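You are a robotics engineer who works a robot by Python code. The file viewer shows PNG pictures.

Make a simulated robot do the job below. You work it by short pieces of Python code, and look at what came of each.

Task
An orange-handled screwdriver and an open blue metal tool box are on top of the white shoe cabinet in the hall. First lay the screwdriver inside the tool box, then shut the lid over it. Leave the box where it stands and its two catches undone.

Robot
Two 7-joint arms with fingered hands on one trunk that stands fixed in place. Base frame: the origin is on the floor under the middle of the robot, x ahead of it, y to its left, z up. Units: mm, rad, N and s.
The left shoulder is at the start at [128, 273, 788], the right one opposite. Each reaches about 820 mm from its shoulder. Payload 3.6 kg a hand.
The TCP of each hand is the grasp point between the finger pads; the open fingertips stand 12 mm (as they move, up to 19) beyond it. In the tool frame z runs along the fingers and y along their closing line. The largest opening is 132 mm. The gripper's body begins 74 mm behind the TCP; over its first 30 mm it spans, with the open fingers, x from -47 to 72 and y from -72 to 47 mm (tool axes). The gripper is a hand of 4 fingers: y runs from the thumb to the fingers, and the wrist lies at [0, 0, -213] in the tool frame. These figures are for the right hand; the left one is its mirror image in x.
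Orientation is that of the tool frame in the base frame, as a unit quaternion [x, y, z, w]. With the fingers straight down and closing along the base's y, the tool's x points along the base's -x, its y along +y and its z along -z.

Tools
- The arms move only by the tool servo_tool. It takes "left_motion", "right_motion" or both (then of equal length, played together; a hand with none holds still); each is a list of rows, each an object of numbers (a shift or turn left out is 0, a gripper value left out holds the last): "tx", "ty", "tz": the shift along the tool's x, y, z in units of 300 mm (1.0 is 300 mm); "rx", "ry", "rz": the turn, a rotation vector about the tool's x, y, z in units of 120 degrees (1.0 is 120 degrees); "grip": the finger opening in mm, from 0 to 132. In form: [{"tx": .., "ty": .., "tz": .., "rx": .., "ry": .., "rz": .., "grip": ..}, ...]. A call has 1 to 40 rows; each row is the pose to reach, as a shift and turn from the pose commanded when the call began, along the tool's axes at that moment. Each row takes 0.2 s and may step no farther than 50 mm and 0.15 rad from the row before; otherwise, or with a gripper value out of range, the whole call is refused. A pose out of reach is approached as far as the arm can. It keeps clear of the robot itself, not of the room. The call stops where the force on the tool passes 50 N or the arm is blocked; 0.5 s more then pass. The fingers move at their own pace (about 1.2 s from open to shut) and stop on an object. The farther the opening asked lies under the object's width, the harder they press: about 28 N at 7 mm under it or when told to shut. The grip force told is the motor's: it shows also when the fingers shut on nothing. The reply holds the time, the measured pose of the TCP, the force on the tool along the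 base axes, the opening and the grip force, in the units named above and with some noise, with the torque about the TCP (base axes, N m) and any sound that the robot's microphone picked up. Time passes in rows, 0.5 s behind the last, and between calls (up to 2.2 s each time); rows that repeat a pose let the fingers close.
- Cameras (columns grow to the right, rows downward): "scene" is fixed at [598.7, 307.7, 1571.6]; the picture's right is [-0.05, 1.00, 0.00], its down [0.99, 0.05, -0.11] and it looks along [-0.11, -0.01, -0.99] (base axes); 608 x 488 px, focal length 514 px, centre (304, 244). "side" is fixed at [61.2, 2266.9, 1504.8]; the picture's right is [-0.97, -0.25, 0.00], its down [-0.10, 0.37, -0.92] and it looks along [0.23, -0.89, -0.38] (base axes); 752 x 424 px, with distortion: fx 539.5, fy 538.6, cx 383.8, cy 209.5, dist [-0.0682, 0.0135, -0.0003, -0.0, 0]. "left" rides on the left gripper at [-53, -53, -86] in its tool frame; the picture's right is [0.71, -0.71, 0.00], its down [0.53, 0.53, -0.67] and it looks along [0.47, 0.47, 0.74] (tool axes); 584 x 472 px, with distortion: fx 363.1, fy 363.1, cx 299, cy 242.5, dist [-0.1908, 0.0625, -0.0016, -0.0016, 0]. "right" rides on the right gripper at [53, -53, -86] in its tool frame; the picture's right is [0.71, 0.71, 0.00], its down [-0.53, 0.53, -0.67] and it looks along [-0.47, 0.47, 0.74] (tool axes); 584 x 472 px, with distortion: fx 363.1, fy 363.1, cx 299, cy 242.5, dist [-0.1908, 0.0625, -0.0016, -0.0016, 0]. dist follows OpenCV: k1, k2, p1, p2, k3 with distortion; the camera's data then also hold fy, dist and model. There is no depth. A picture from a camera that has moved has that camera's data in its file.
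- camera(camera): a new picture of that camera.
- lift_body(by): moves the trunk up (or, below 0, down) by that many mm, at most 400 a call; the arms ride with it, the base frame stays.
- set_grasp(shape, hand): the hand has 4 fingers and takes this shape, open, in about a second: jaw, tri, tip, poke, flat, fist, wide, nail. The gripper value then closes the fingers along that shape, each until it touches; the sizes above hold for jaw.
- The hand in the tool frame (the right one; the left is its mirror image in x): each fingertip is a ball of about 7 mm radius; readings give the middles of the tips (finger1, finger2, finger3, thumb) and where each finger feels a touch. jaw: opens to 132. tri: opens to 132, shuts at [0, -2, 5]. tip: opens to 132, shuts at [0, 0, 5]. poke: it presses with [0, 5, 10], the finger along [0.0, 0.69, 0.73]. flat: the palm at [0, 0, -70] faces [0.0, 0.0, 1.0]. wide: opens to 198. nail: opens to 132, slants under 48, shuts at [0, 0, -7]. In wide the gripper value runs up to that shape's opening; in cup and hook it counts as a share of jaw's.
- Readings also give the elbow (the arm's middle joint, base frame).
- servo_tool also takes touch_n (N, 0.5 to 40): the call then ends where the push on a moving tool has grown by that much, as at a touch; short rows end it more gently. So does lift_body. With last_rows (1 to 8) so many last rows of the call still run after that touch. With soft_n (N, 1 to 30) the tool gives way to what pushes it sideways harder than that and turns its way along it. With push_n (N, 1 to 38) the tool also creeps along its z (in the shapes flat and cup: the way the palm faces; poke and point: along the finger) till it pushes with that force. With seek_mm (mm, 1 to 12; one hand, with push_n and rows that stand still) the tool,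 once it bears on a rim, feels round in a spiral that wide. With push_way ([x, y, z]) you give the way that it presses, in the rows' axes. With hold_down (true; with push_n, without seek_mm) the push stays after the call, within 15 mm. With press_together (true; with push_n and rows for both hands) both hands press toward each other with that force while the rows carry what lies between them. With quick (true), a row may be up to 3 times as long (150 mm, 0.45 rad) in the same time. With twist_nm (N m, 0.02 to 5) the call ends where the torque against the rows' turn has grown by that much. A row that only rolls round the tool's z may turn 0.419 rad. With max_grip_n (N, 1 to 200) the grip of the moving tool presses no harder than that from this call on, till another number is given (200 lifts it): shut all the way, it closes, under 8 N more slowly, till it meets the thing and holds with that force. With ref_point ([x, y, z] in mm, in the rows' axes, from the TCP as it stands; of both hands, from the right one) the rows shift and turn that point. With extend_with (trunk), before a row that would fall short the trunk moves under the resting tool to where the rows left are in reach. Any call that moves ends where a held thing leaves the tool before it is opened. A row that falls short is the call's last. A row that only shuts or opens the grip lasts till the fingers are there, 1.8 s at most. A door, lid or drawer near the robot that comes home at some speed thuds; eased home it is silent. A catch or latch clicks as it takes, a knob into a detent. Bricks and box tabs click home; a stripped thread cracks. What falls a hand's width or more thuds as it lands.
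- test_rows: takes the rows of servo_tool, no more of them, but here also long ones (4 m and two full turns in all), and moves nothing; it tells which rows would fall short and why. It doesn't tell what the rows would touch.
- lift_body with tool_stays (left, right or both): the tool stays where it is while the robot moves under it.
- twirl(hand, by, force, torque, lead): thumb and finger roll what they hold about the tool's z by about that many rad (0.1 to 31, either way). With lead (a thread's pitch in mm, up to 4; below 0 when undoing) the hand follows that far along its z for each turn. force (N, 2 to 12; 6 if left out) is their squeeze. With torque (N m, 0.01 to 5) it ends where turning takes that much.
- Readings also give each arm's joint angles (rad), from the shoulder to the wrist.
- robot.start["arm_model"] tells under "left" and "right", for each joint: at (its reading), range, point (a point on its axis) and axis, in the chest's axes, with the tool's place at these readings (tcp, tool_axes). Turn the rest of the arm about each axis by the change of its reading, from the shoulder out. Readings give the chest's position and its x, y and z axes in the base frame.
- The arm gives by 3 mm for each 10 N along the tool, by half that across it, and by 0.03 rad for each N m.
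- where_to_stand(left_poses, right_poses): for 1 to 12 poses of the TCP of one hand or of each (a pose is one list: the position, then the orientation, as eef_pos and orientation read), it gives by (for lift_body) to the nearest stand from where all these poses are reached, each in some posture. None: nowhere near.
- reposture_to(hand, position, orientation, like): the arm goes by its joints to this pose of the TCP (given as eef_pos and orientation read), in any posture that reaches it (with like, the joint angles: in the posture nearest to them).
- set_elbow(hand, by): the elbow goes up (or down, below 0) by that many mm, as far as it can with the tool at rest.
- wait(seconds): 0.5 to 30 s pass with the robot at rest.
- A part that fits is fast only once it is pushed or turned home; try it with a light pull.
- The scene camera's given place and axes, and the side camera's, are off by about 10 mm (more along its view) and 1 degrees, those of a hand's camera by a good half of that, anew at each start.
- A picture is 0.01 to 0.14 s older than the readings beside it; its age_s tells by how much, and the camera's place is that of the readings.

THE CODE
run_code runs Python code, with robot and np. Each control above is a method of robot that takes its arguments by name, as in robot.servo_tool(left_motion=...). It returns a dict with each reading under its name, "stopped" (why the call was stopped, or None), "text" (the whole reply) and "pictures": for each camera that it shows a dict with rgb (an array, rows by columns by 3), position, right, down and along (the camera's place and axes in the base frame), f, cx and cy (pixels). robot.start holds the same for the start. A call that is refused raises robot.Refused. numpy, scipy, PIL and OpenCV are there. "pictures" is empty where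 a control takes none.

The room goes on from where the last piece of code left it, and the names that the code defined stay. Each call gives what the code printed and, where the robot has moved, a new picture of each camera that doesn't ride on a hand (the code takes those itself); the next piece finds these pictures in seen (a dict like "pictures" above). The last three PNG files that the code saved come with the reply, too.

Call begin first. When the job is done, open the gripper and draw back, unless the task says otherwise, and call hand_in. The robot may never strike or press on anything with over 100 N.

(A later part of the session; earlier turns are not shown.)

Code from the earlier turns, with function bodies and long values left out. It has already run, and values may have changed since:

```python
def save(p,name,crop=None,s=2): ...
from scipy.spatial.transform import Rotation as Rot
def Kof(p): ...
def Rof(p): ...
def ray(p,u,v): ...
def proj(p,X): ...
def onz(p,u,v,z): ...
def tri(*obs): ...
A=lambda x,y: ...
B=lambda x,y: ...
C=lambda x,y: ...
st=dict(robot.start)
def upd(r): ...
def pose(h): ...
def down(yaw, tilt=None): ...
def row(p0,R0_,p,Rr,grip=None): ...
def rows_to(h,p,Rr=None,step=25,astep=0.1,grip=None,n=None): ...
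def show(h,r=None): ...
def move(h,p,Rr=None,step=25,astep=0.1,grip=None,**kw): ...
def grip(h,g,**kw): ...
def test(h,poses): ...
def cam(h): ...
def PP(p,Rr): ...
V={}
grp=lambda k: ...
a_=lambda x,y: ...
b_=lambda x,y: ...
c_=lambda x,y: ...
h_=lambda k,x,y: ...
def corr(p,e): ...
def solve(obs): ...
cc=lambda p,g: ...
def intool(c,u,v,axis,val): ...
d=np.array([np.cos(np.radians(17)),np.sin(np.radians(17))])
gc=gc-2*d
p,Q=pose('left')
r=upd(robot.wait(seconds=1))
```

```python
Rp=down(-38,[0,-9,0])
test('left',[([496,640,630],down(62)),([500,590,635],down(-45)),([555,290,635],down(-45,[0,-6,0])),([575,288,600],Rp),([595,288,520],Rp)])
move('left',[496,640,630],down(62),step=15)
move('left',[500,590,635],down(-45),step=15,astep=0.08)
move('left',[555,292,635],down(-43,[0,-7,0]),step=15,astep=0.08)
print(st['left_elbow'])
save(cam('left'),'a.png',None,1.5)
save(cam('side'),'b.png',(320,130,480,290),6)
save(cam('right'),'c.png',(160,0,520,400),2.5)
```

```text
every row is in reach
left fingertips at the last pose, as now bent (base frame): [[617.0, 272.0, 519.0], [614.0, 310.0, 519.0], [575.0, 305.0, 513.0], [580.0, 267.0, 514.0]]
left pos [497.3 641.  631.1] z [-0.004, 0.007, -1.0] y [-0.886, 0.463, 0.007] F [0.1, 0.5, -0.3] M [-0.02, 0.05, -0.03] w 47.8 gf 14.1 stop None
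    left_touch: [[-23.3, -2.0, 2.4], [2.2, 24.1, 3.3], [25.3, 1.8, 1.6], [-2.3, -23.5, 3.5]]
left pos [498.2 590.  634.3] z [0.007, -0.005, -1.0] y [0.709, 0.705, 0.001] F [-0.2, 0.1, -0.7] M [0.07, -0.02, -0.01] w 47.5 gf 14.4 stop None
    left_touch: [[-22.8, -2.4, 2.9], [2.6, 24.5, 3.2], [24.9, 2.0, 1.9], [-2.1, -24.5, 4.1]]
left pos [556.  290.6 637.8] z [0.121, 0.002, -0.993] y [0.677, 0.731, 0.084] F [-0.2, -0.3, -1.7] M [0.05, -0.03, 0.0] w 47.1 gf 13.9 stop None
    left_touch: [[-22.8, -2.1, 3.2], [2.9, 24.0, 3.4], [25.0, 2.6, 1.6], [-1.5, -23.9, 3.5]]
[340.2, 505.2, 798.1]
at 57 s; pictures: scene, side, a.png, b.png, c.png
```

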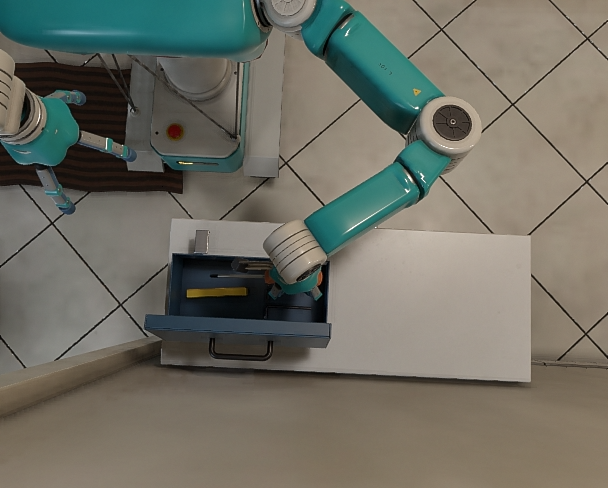

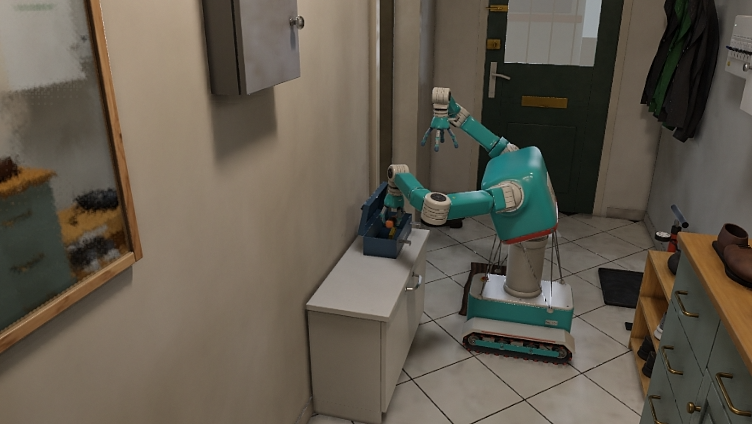

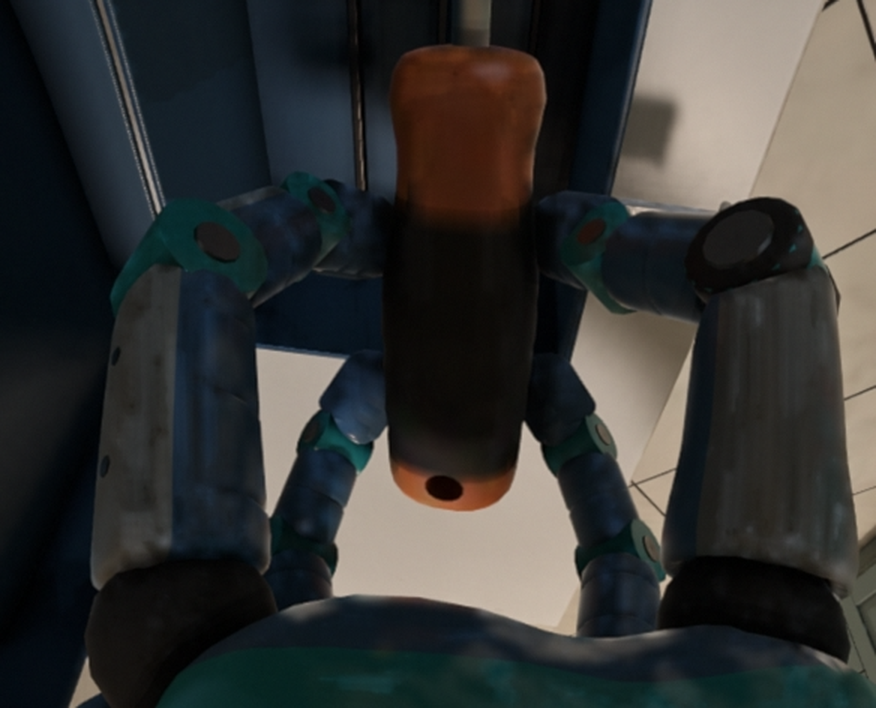

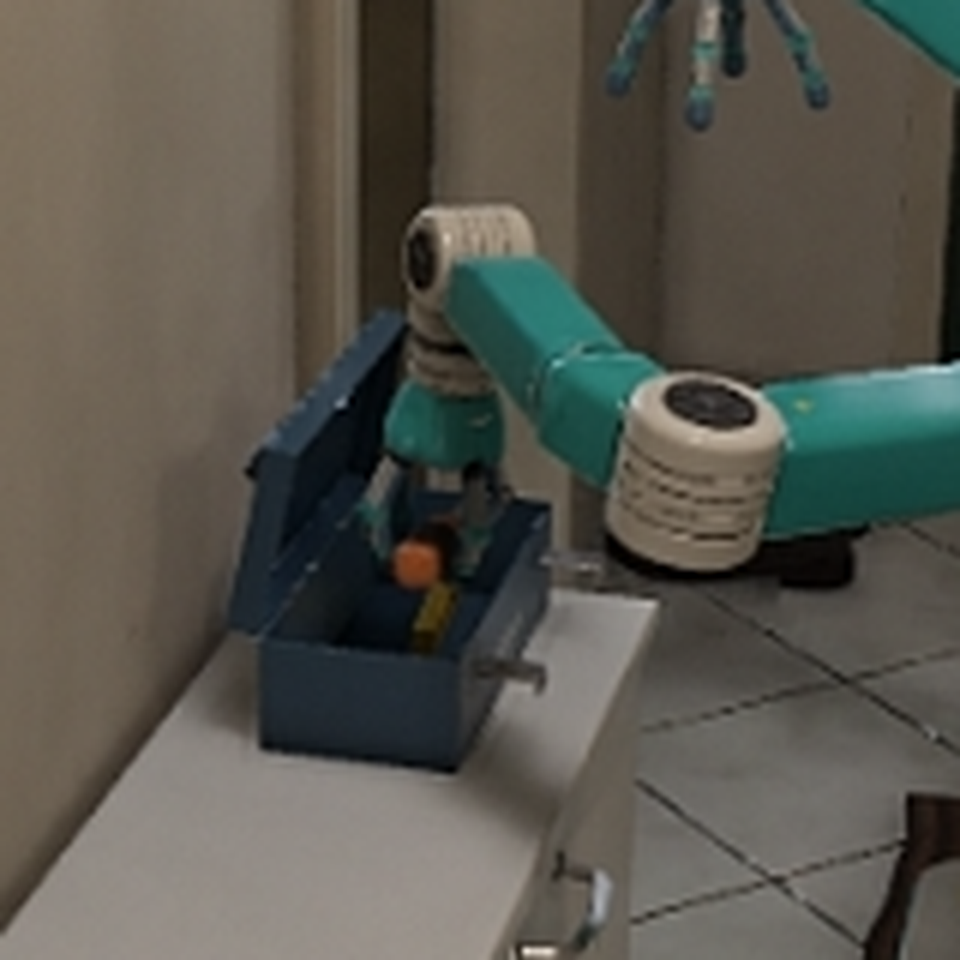

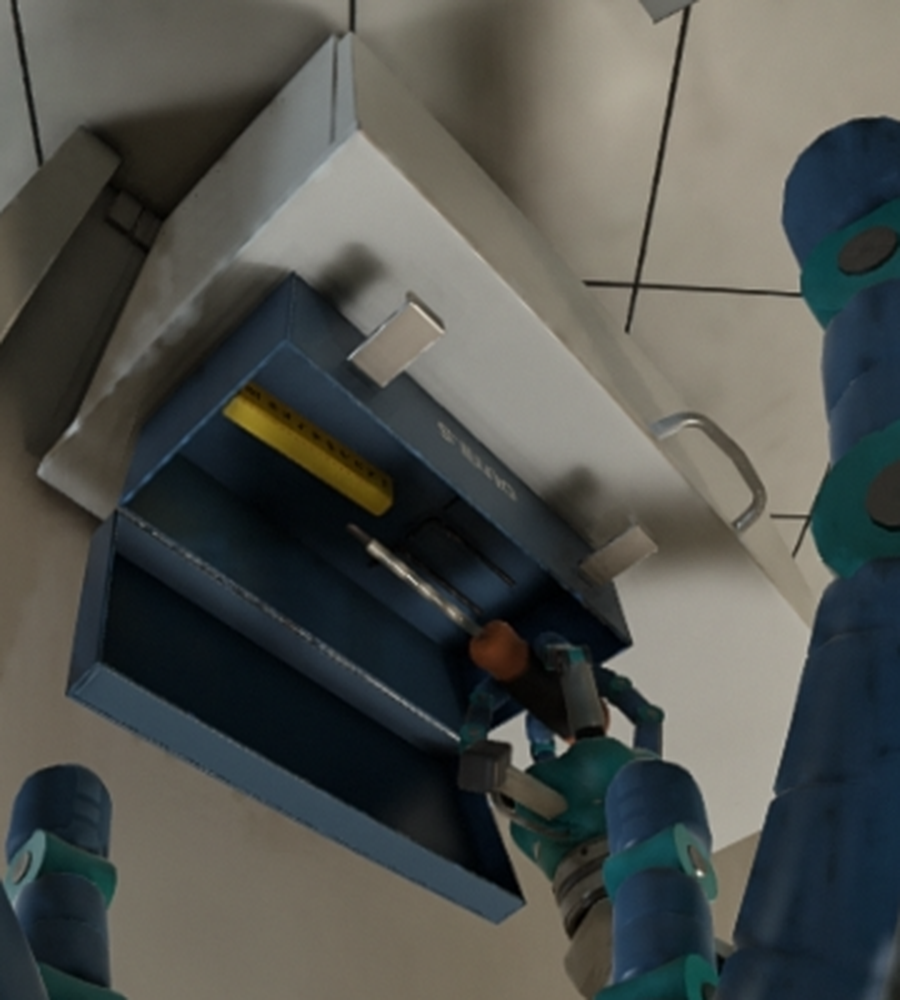

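```python
move('left',[577,287,605],Rp,step=8,touch_n=3)
move('left',[592,287,545],Rp,step=6,touch_n=3)
print(st['left_elbow'])
save(cam('left'),'a.png',None,1.5)
save(cam('scene'),'b.png',(130,190,360,390),5)
save(cam('right'),'c.png',(160,0,520,400),2.5)
```

```text
left pos [575.2 287.7 604.1] z [0.156, -0.005, -0.988] y [0.607, 0.789, 0.092] F [0.4, 0.5, -1.2] M [0.02, -0.01, 0.0] w 47.1 gf 14.0 stop None
    left_touch: [[-23.1, -2.2, 2.5], [2.5, 23.8, 2.9], [25.0, 1.8, 2.3], [-2.2, -24.1, 4.9]]
left pos [591.8 287.8 542.8] z [0.155, 0.008, -0.988] y [0.608, 0.787, 0.101] F [0.6, 1.0, -1.1] M [0.01, 0.0, -0.01] w 47.1 gf 13.4 stop None
    left_touch: [[-23.8, -1.7, 2.8], [3.3, 24.1, 3.5], [25.1, 1.4, 2.1], [-1.2, -24.2, 4.2]]
[354.5, 489.7, 758.9]
at 62 s; pictures: scene, side, a.png, b.png, c.png
```

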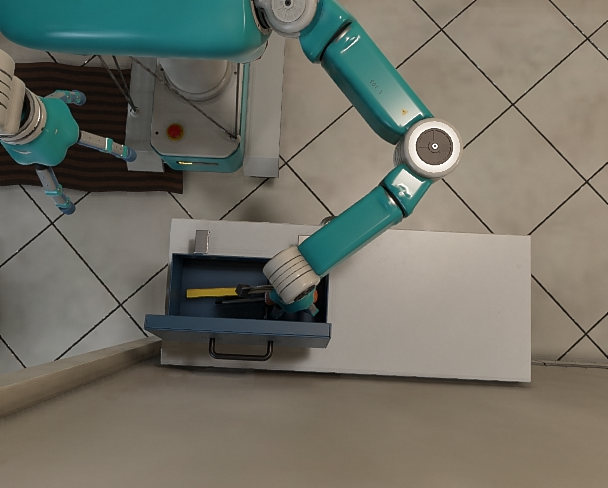

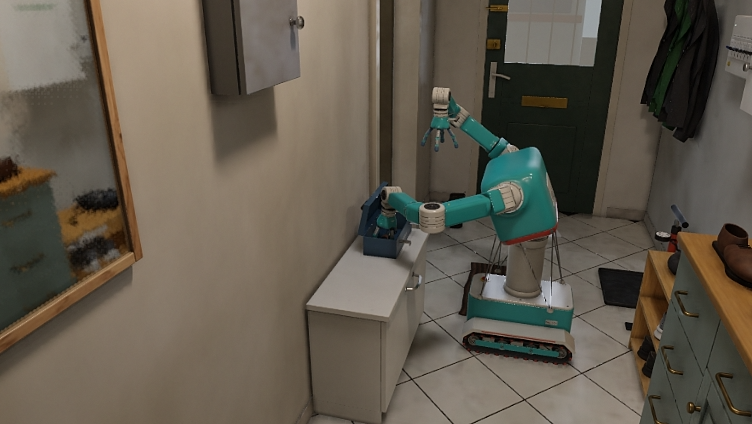

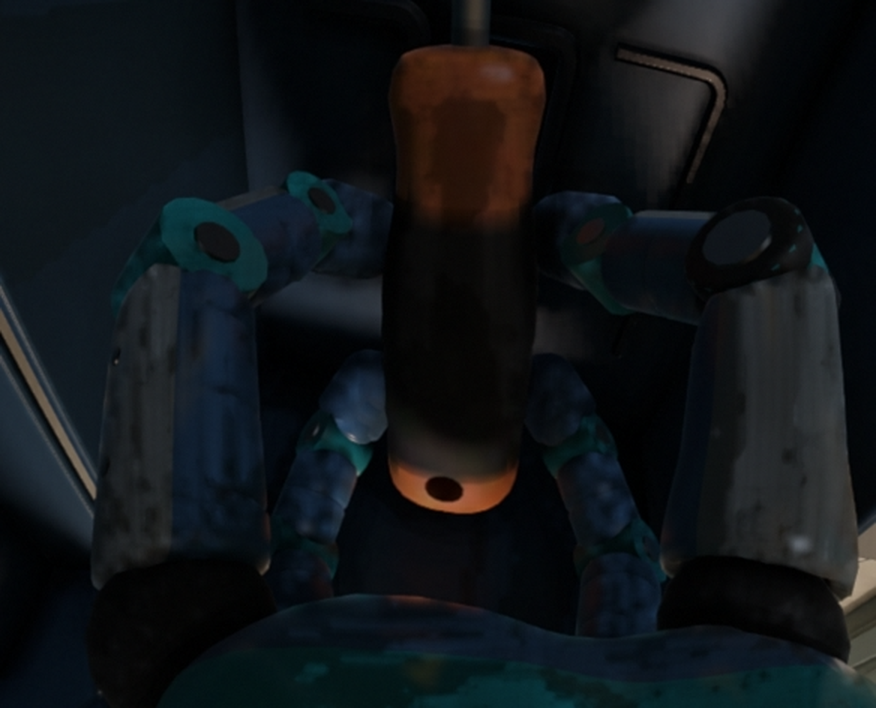

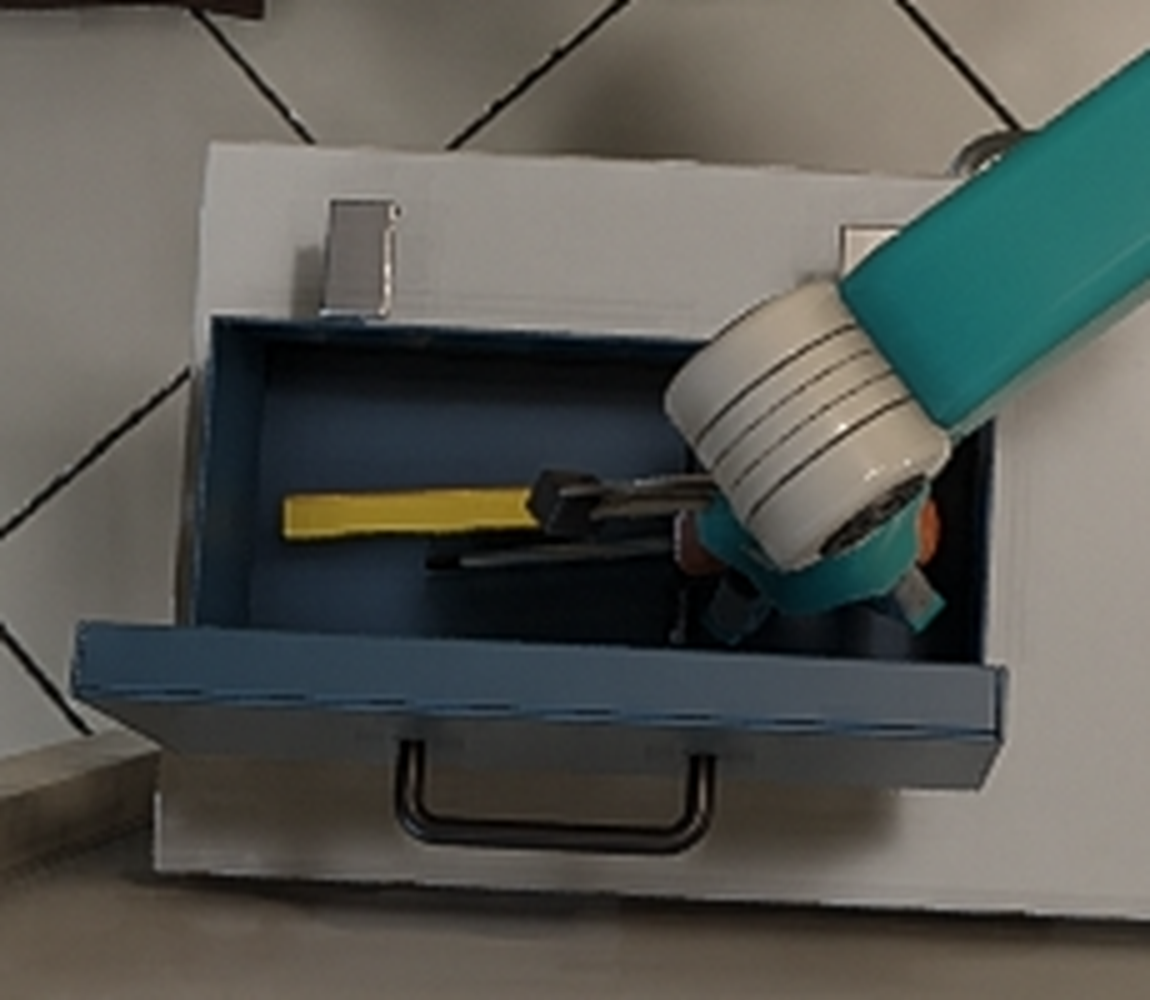

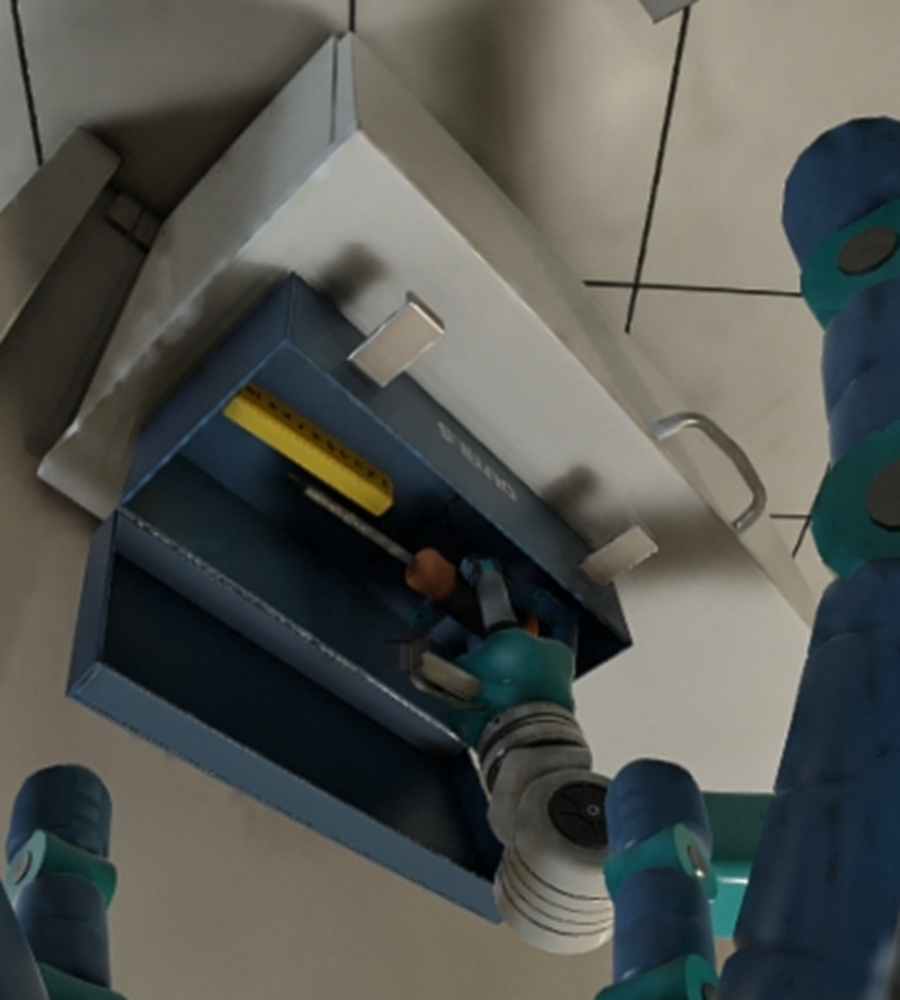

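```python
Rp2=down(-38,[-2,-8,0])
move('left',[596,287,531],Rp2,step=4,touch_n=2.5)
r=move('left',[597,287,514],Rp2,step=1.2,touch_n=2)
r=upd(robot.wait(seconds=1)); show('left',r); print(st['left_mean force'])
im=cam('left')['rgb']; save((255*(im/255.)**0.55).astype(np.uint8),'a.png',None,1.5)
save(cam('scene'),'b.png',(130,190,360,390),5)
```

```text
left pos [597.8 287.1 530.3] z [0.146, -0.042, -0.988] y [0.61, 0.79, 0.057] F [0.4, 0.5, -1.2] M [0.04, 0.02, -0.01] w 47.1 gf 13.8 stop None
    left_touch: [[-22.5, -1.5, 3.3], [2.8, 23.3, 3.1], [26.2, 2.4, 2.7], [-1.8, -23.3, 3.9]]
left pos [594.8 286.3 520.4] z [0.135, -0.031, -0.99] y [0.609, 0.791, 0.058] F [0.2, 0.7, 0.7] M [-0.01, 0.02, 0.07] w 47.1 gf 14.1 stop stopped in row 12 (left hand): the force on the tool changed by as much as was asked; the commanded pose now lies on the row's line, as far along as the tool got
    left_touch: [[-22.2, -1.9, 3.4], [2.8, 23.7, 2.9], [25.3, 1.8, 2.8], [-2.3, -23.5, 4.6]]
left pos [594.9 286.2 520.5] z [0.135, -0.031, -0.99] y [0.61, 0.79, 0.058] F [1.0, 0.8, -0.4] M [0.02, 0.0, 0.02] w 47.2 gf 14.0 stop None
    left_touch: [[-23.2, -2.0, 2.8], [3.0, 23.3, 3.0], [25.2, 1.9, 3.2], [-1.7, -24.0, 4.5]]
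[0.12, 0.23, 0.24]
at 67 s; pictures: scene, side, a.png, b.png
```

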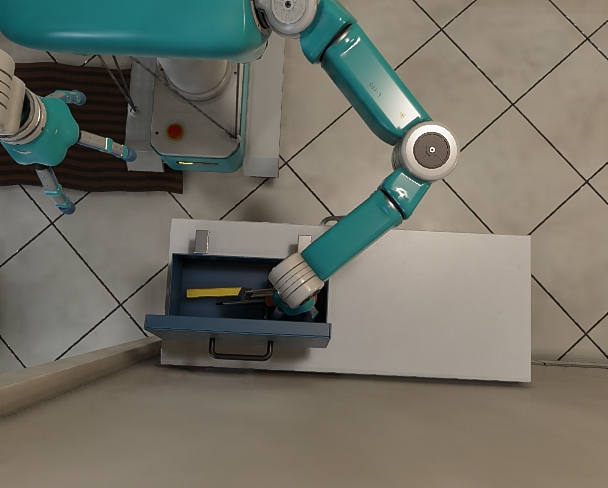

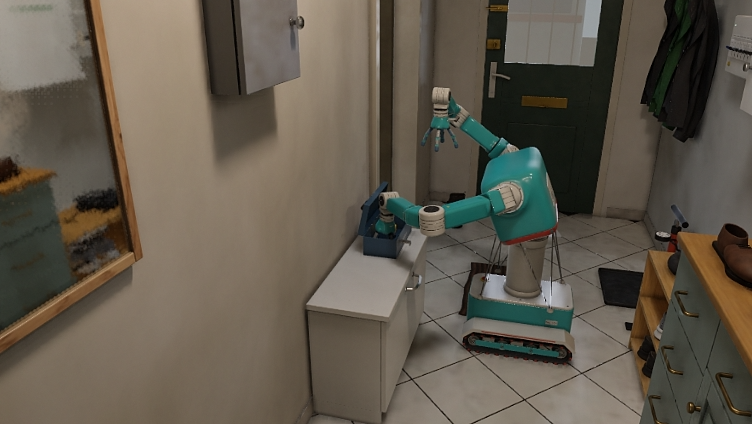

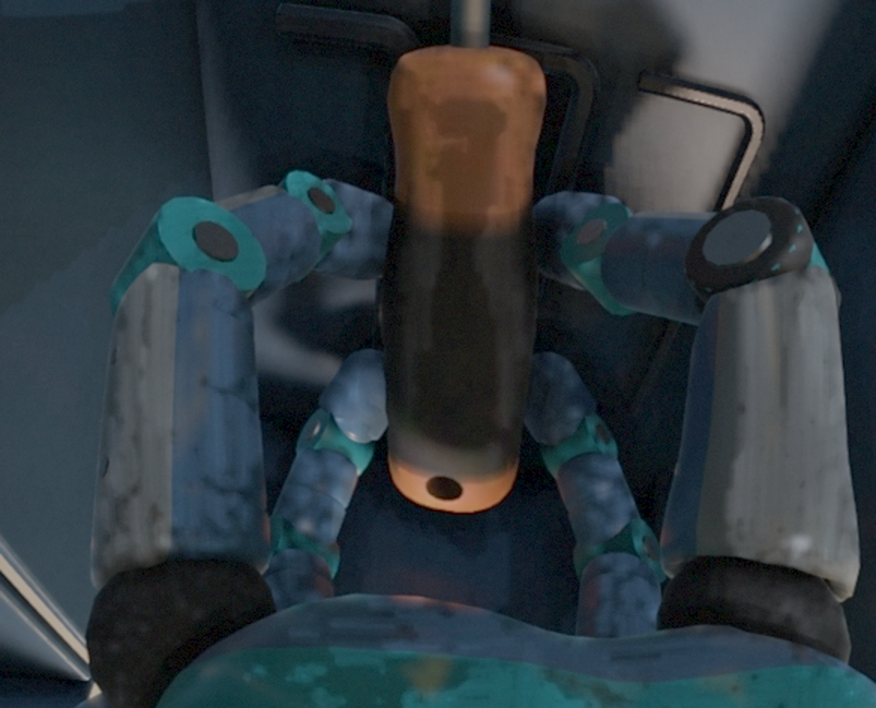

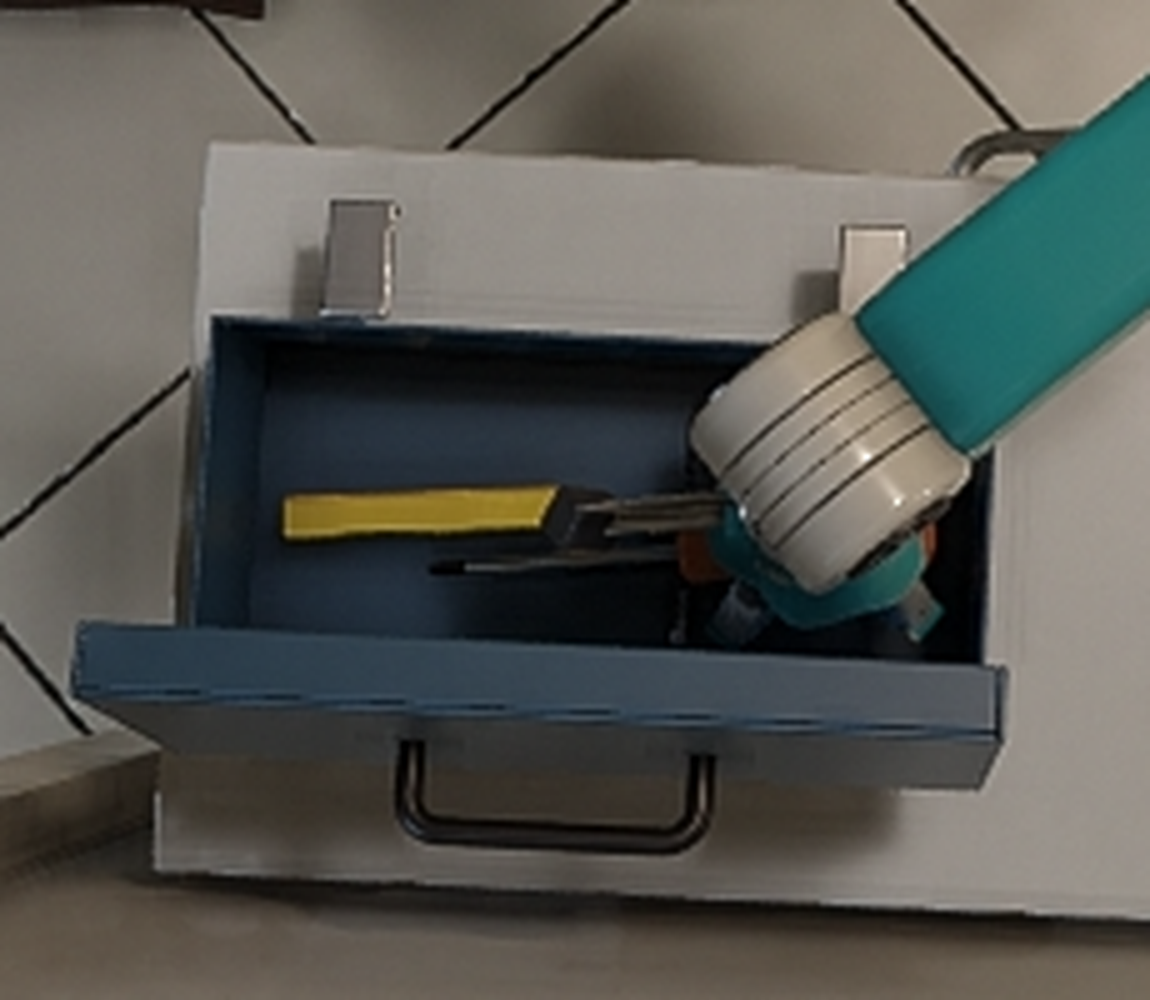

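```python
r=upd(robot.servo_tool(left_motion=[dict(grip=g) for g in (44,48,52,56,60,64,68,68,68)])); show('left',r)
p,Q=pose('left')
move('left',[591,286,548],Q,step=5,touch_n=4)
im=cam('left')['rgb']; save((255*(im/255.)**0.55).astype(np.uint8),'a.png',None,1.5)
move('left',[575,287,610],Rp,step=8,touch_n=4)
move('left',[555,290,640],down(-43,[0,-7,0]),step=12)
move('left',[480,400,670],down(-30),step=20)
save(cam('scene'),'b.png',(130,190,360,390),5)
save(cam('right'),'c.png',(160,0,520,400),2.5)
```

```text
left pos [595.9 286.1 520.9] z [0.133, -0.029, -0.991] y [0.61, 0.79, 0.059] F [-0.1, -0.8, 2.6] M [0.07, 0.07, -0.02] w 68.7 gf 0.0 stop None
    left_touch: [-, -, [42.8, -3.7, 11.6], -]
left pos [591.7 285.1 546.9] z [0.133, -0.031, -0.991] y [0.609, 0.791, 0.057] F [0.1, -0.1, -0.2] M [0.01, -0.05, 0.01] w 68.3 gf 0.2 stop None
left pos [573.  287.9 609.5] z [0.156, -0.005, -0.988] y [0.609, 0.788, 0.092] F [-0.1, -0.2, 0.5] M [-0.02, 0.0, 0.02] w 68.3 gf 0.0 stop None
left pos [557.9 289.2 639.3] z [0.129, 0.007, -0.992] y [0.679, 0.728, 0.093] F [0.7, -0.9, 0.8] M [0.02, 0.0, 0.03] w 68.3 gf 0.2 stop None
left pos [477.1 399.  668.4] z [-0.0, -0.008, -1.0] y [0.497, 0.868, -0.007] F [-0.1, 0.0, 0.4] M [0.03, 0.02, 0.02] w 68.3 gf 0.0 stop None
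at 77 s; pictures: scene, side, a.png, b.png, c.png
```

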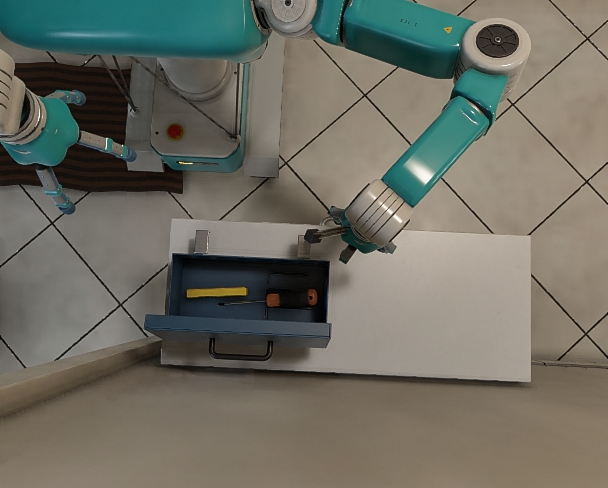

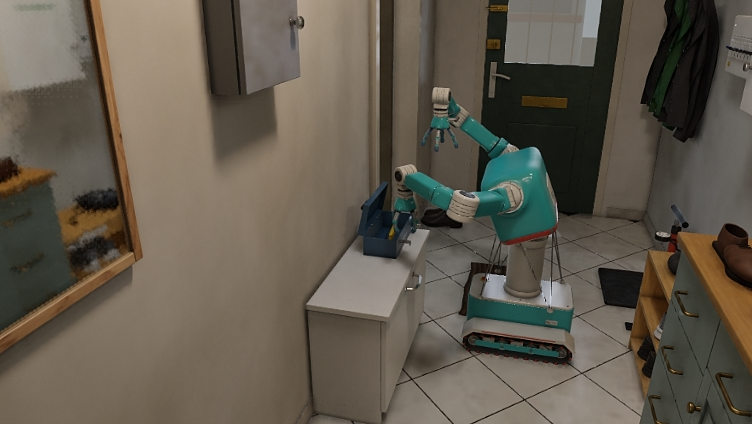

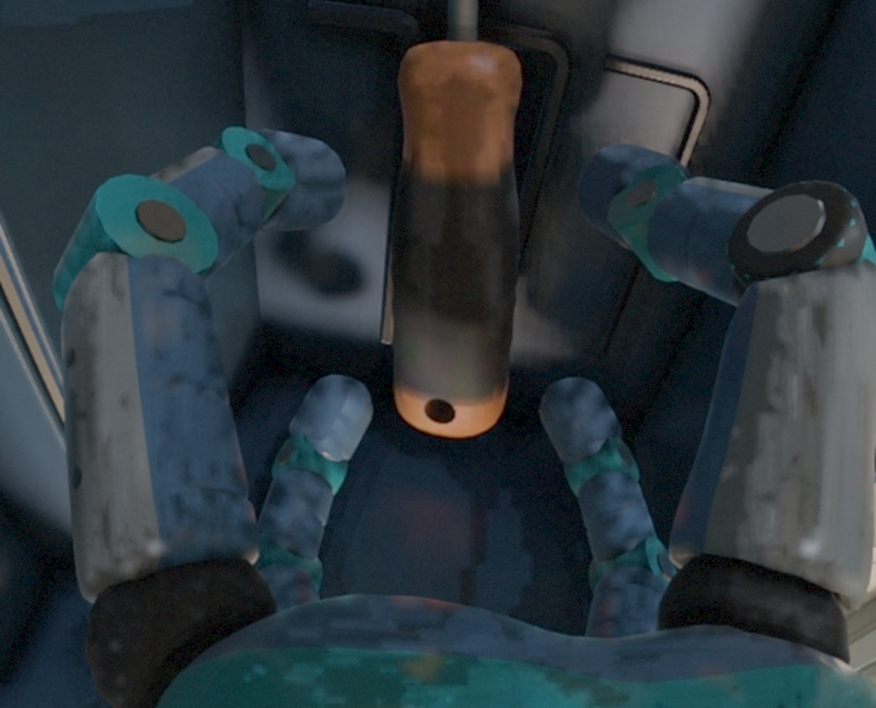

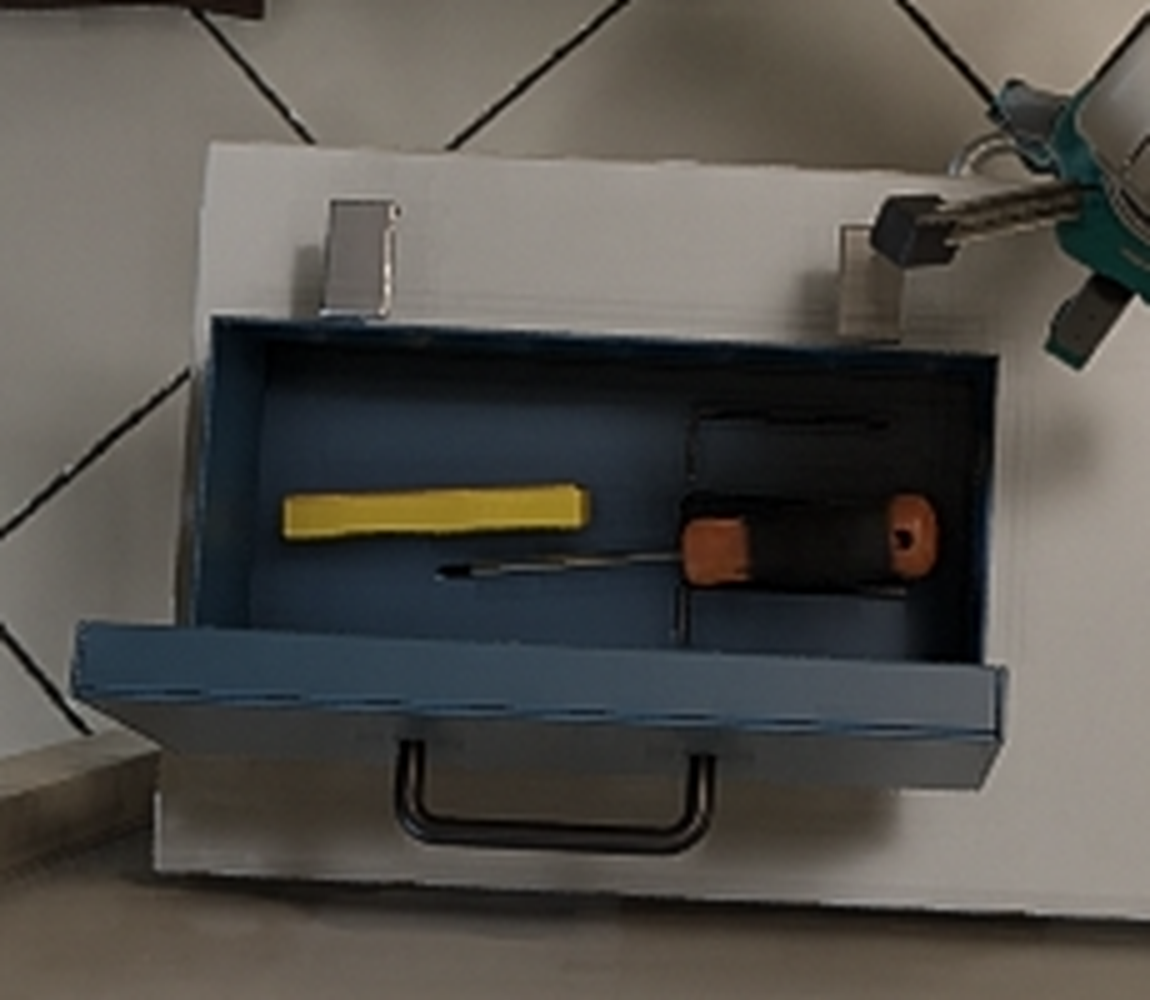

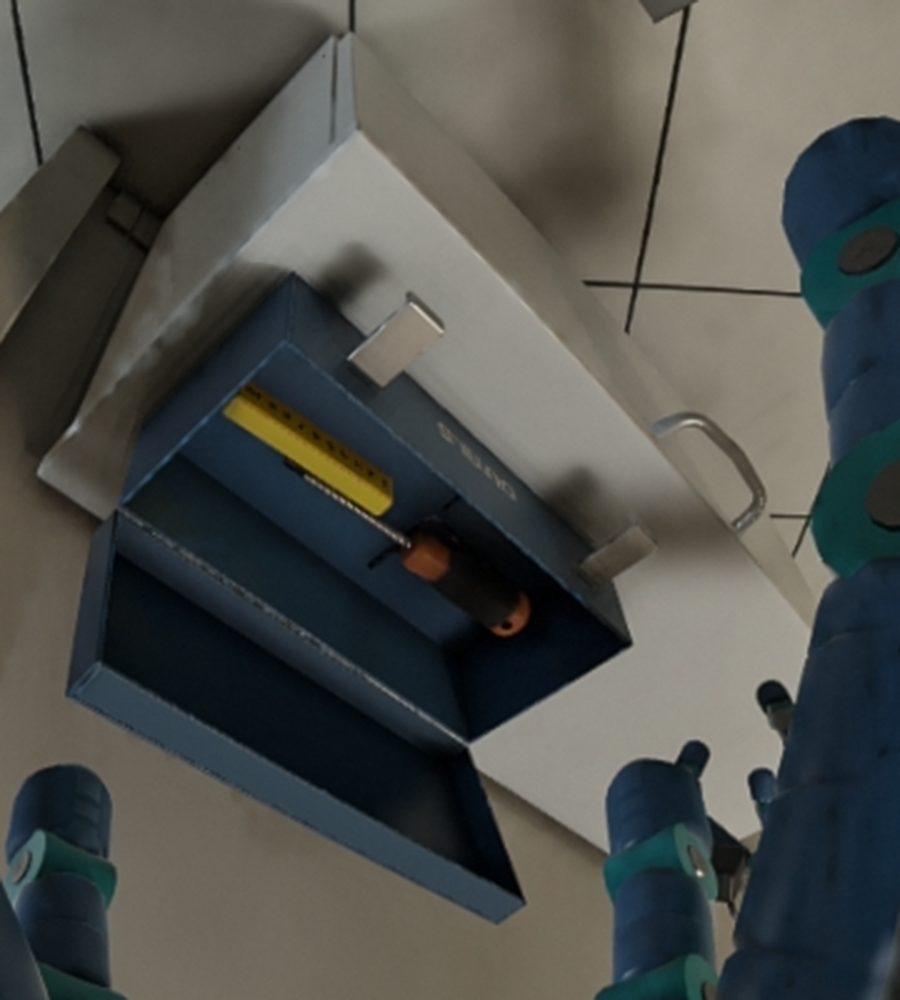

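```python
H=np.array([661.,586.])
def lidpt(th,u,n,y):
    t=np.radians(th); return np.array([H[0]-u*np.cos(t)+n*np.sin(t),y,H[1]+u*np.sin(t)+n*np.cos(t)])
def lidR(th,delta=0,lat=18):
    return Rot.from_euler('y',-(90-th+delta),degrees=True)*down(-90,[lat,0,0])
print(lidR(79).as_matrix().round(2).tolist())
test('right',[([450,0,850],down(-45,[10,-10,0])),(lidpt(79,200,11.5,70),lidR(79,5)),(lidpt(79,135,11.5,90),lidR(79,5)),(lidpt(65,135,11.5,90),lidR(65,5)),(lidpt(50,135,11.5,90),lidR(50,5)),(lidpt(30,135,11.5,90),lidR(30,0))])
print(robot.where_to_stand(right_poses=[PP(lidpt(79,200,11.5,70),lidR(79,5)),PP(lidpt(79,135,11.5,90),lidR(79,5)),PP(lidpt(50,135,11.5,90),lidR(50,5))])['text'])
move('left',[520,520,650],down(50),step=25)
move('left',[615,520,640],down(135,[-48,0,0]),step=25)
grip('left',132)
V['b6']=cam('left'); save(V['b6'],'a.png',None,2)
```

```text
[[-0.06, 0.98, 0.18], [0.95, 0.0, 0.31], [0.3, 0.19, -0.93]]
every row is in reach
right fingertips at the last pose, as now bent (base frame): [[533.0, 159.0, 674.0], [589.0, 91.0, 725.0], [572.0, 22.0, 651.0], [516.0, 91.0, 599.0]]
by: 0.0
left pos [521.3 520.3 652.5] z [-0.006, -0.001, -1.0] y [-0.767, 0.642, 0.004] F [-0.9, -0.1, 0.1] M [-0.02, 0.03, -0.01] w 68.3 gf 0.0 stop None
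left pos [581.9 522.3 645. ] z [-0.143, -0.523, -0.84] y [-0.953, -0.156, 0.259] F [0.4, 0.3, -0.1] M [0.01, -0.01, 0.01] w 68.3 gf 0.1 stop None
left pos [581.9 522.3 644.8] z [-0.144, -0.522, -0.841] y [-0.953, -0.155, 0.26] F [-0.1, -0.5, -0.5] M [-0.04, -0.02, 0.02] w 131.3 gf 0.0 stop None
at 85 s; pictures: scene, side, a.png
```

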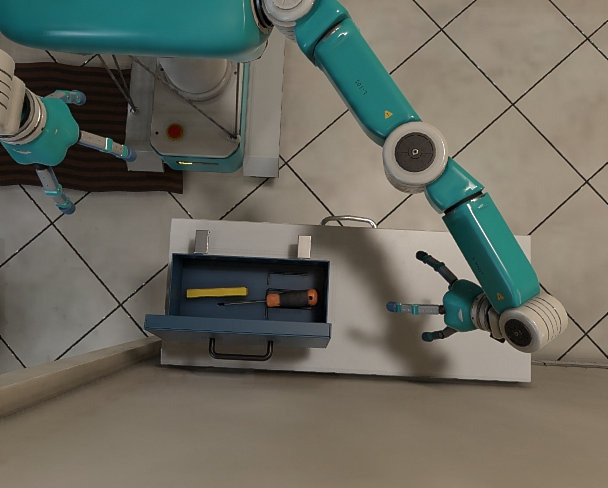

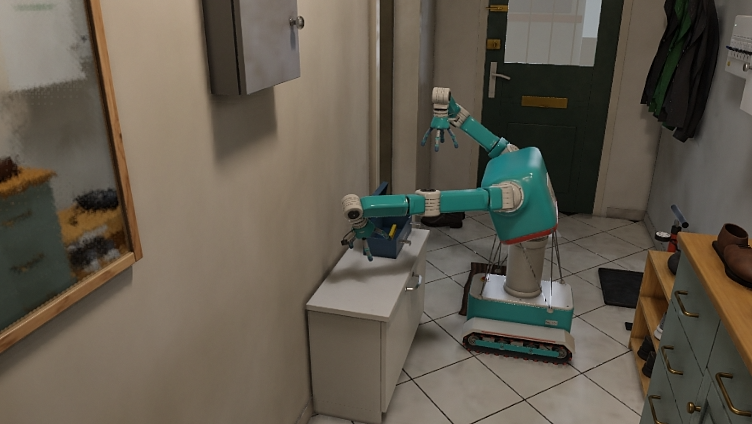

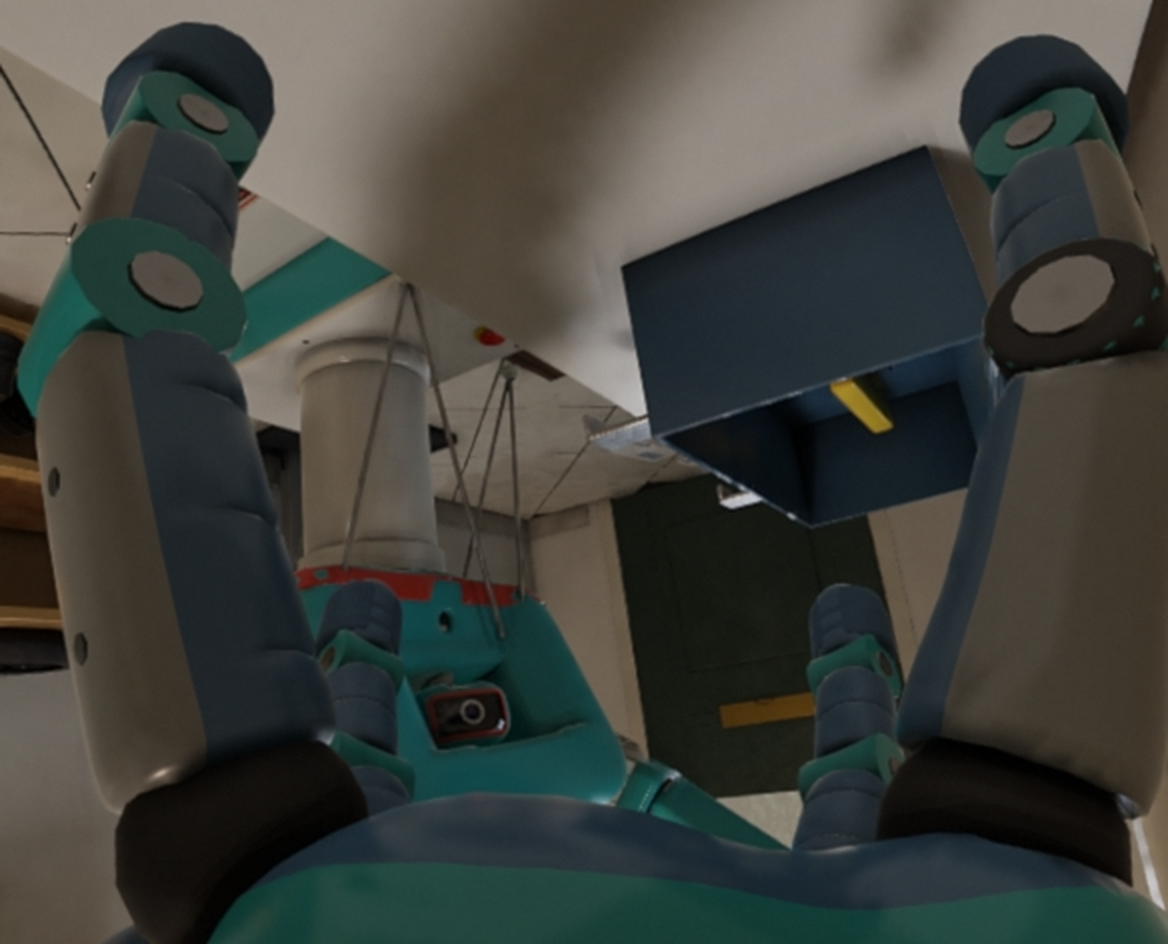

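```python
print(st['left_joint angles'])
Rv=down(135,[-52,0,0])
test('left',[([580,470,650],Rv)])
move('left',[570,490,650],down(120,[-35,0,0]),step=20)
move('left',[580,470,650],Rv,step=20)
r=upd(robot.set_grasp(shape='tip',hand='right'))
move('right',[450,0,850],down(-45,[10,-10,0]),grip=60)
move('right',lidpt(79,205,11.5,70),lidR(79,4),grip=50,step=20)
print(st['right_elbow'],st['right_joint angles'],st['right_fingertips'])
V['b6']=cam('left'); save(V['b6'],'a.png',None,2)
V['R1']=cam('right'); save(V['R1'],'b.png',None,2)
```

```text
[1.813, 1.145, -1.428, 0.208, -0.953, 2.019, -0.187]
every row is in reach
left fingertips at the last pose, as now bent (base frame): [[528.0, 496.0, 607.0], [528.0, 432.0, 688.0], [631.0, 433.0, 688.0], [631.0, 496.0, 607.0]]
left pos [571.9 489.4 653.3] z [-0.003, -0.577, -0.817] y [-0.865, -0.409, 0.292] F [0.0, -0.3, 1.1] M [0.0, -0.05, 0.0] w 131.2 gf 0.0 stop None
left pos [578.4 469.8 647.6] z [0.003, -0.785, -0.62] y [-0.709, -0.439, 0.552] F [0.5, -0.4, 0.4] M [0.0, 0.03, 0.02] w 131.2 gf 0.1 stop None
right pos [448.2   0.6 851.6] z [0.175, 0.172, -0.969] y [0.686, 0.685, 0.245] F [-0.1, 0.2, 0.5] M [-0.02, -0.02, 0.04] w 60.9 gf 0.0 stop None
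right pos [634.   68.1 788.6] z [0.243, 0.307, -0.92] y [0.967, 0.001, 0.256] F [0.7, 0.3, -0.1] M [0.01, 0.05, 0.01] w 48.5 gf 0.0 stop None
[407.2, -220.9, 912.8] [2.396, 0.447, -1.386, 0.899, 1.892, -1.388, 0.969] [[92.8, -0.5, -6.9], [-0.7, 31.5, 4.8], [-94.7, 0.4, -8.1], [0.5, -32.7, 6.1]]
at 94 s; pictures: scene, side, a.png, b.png
```

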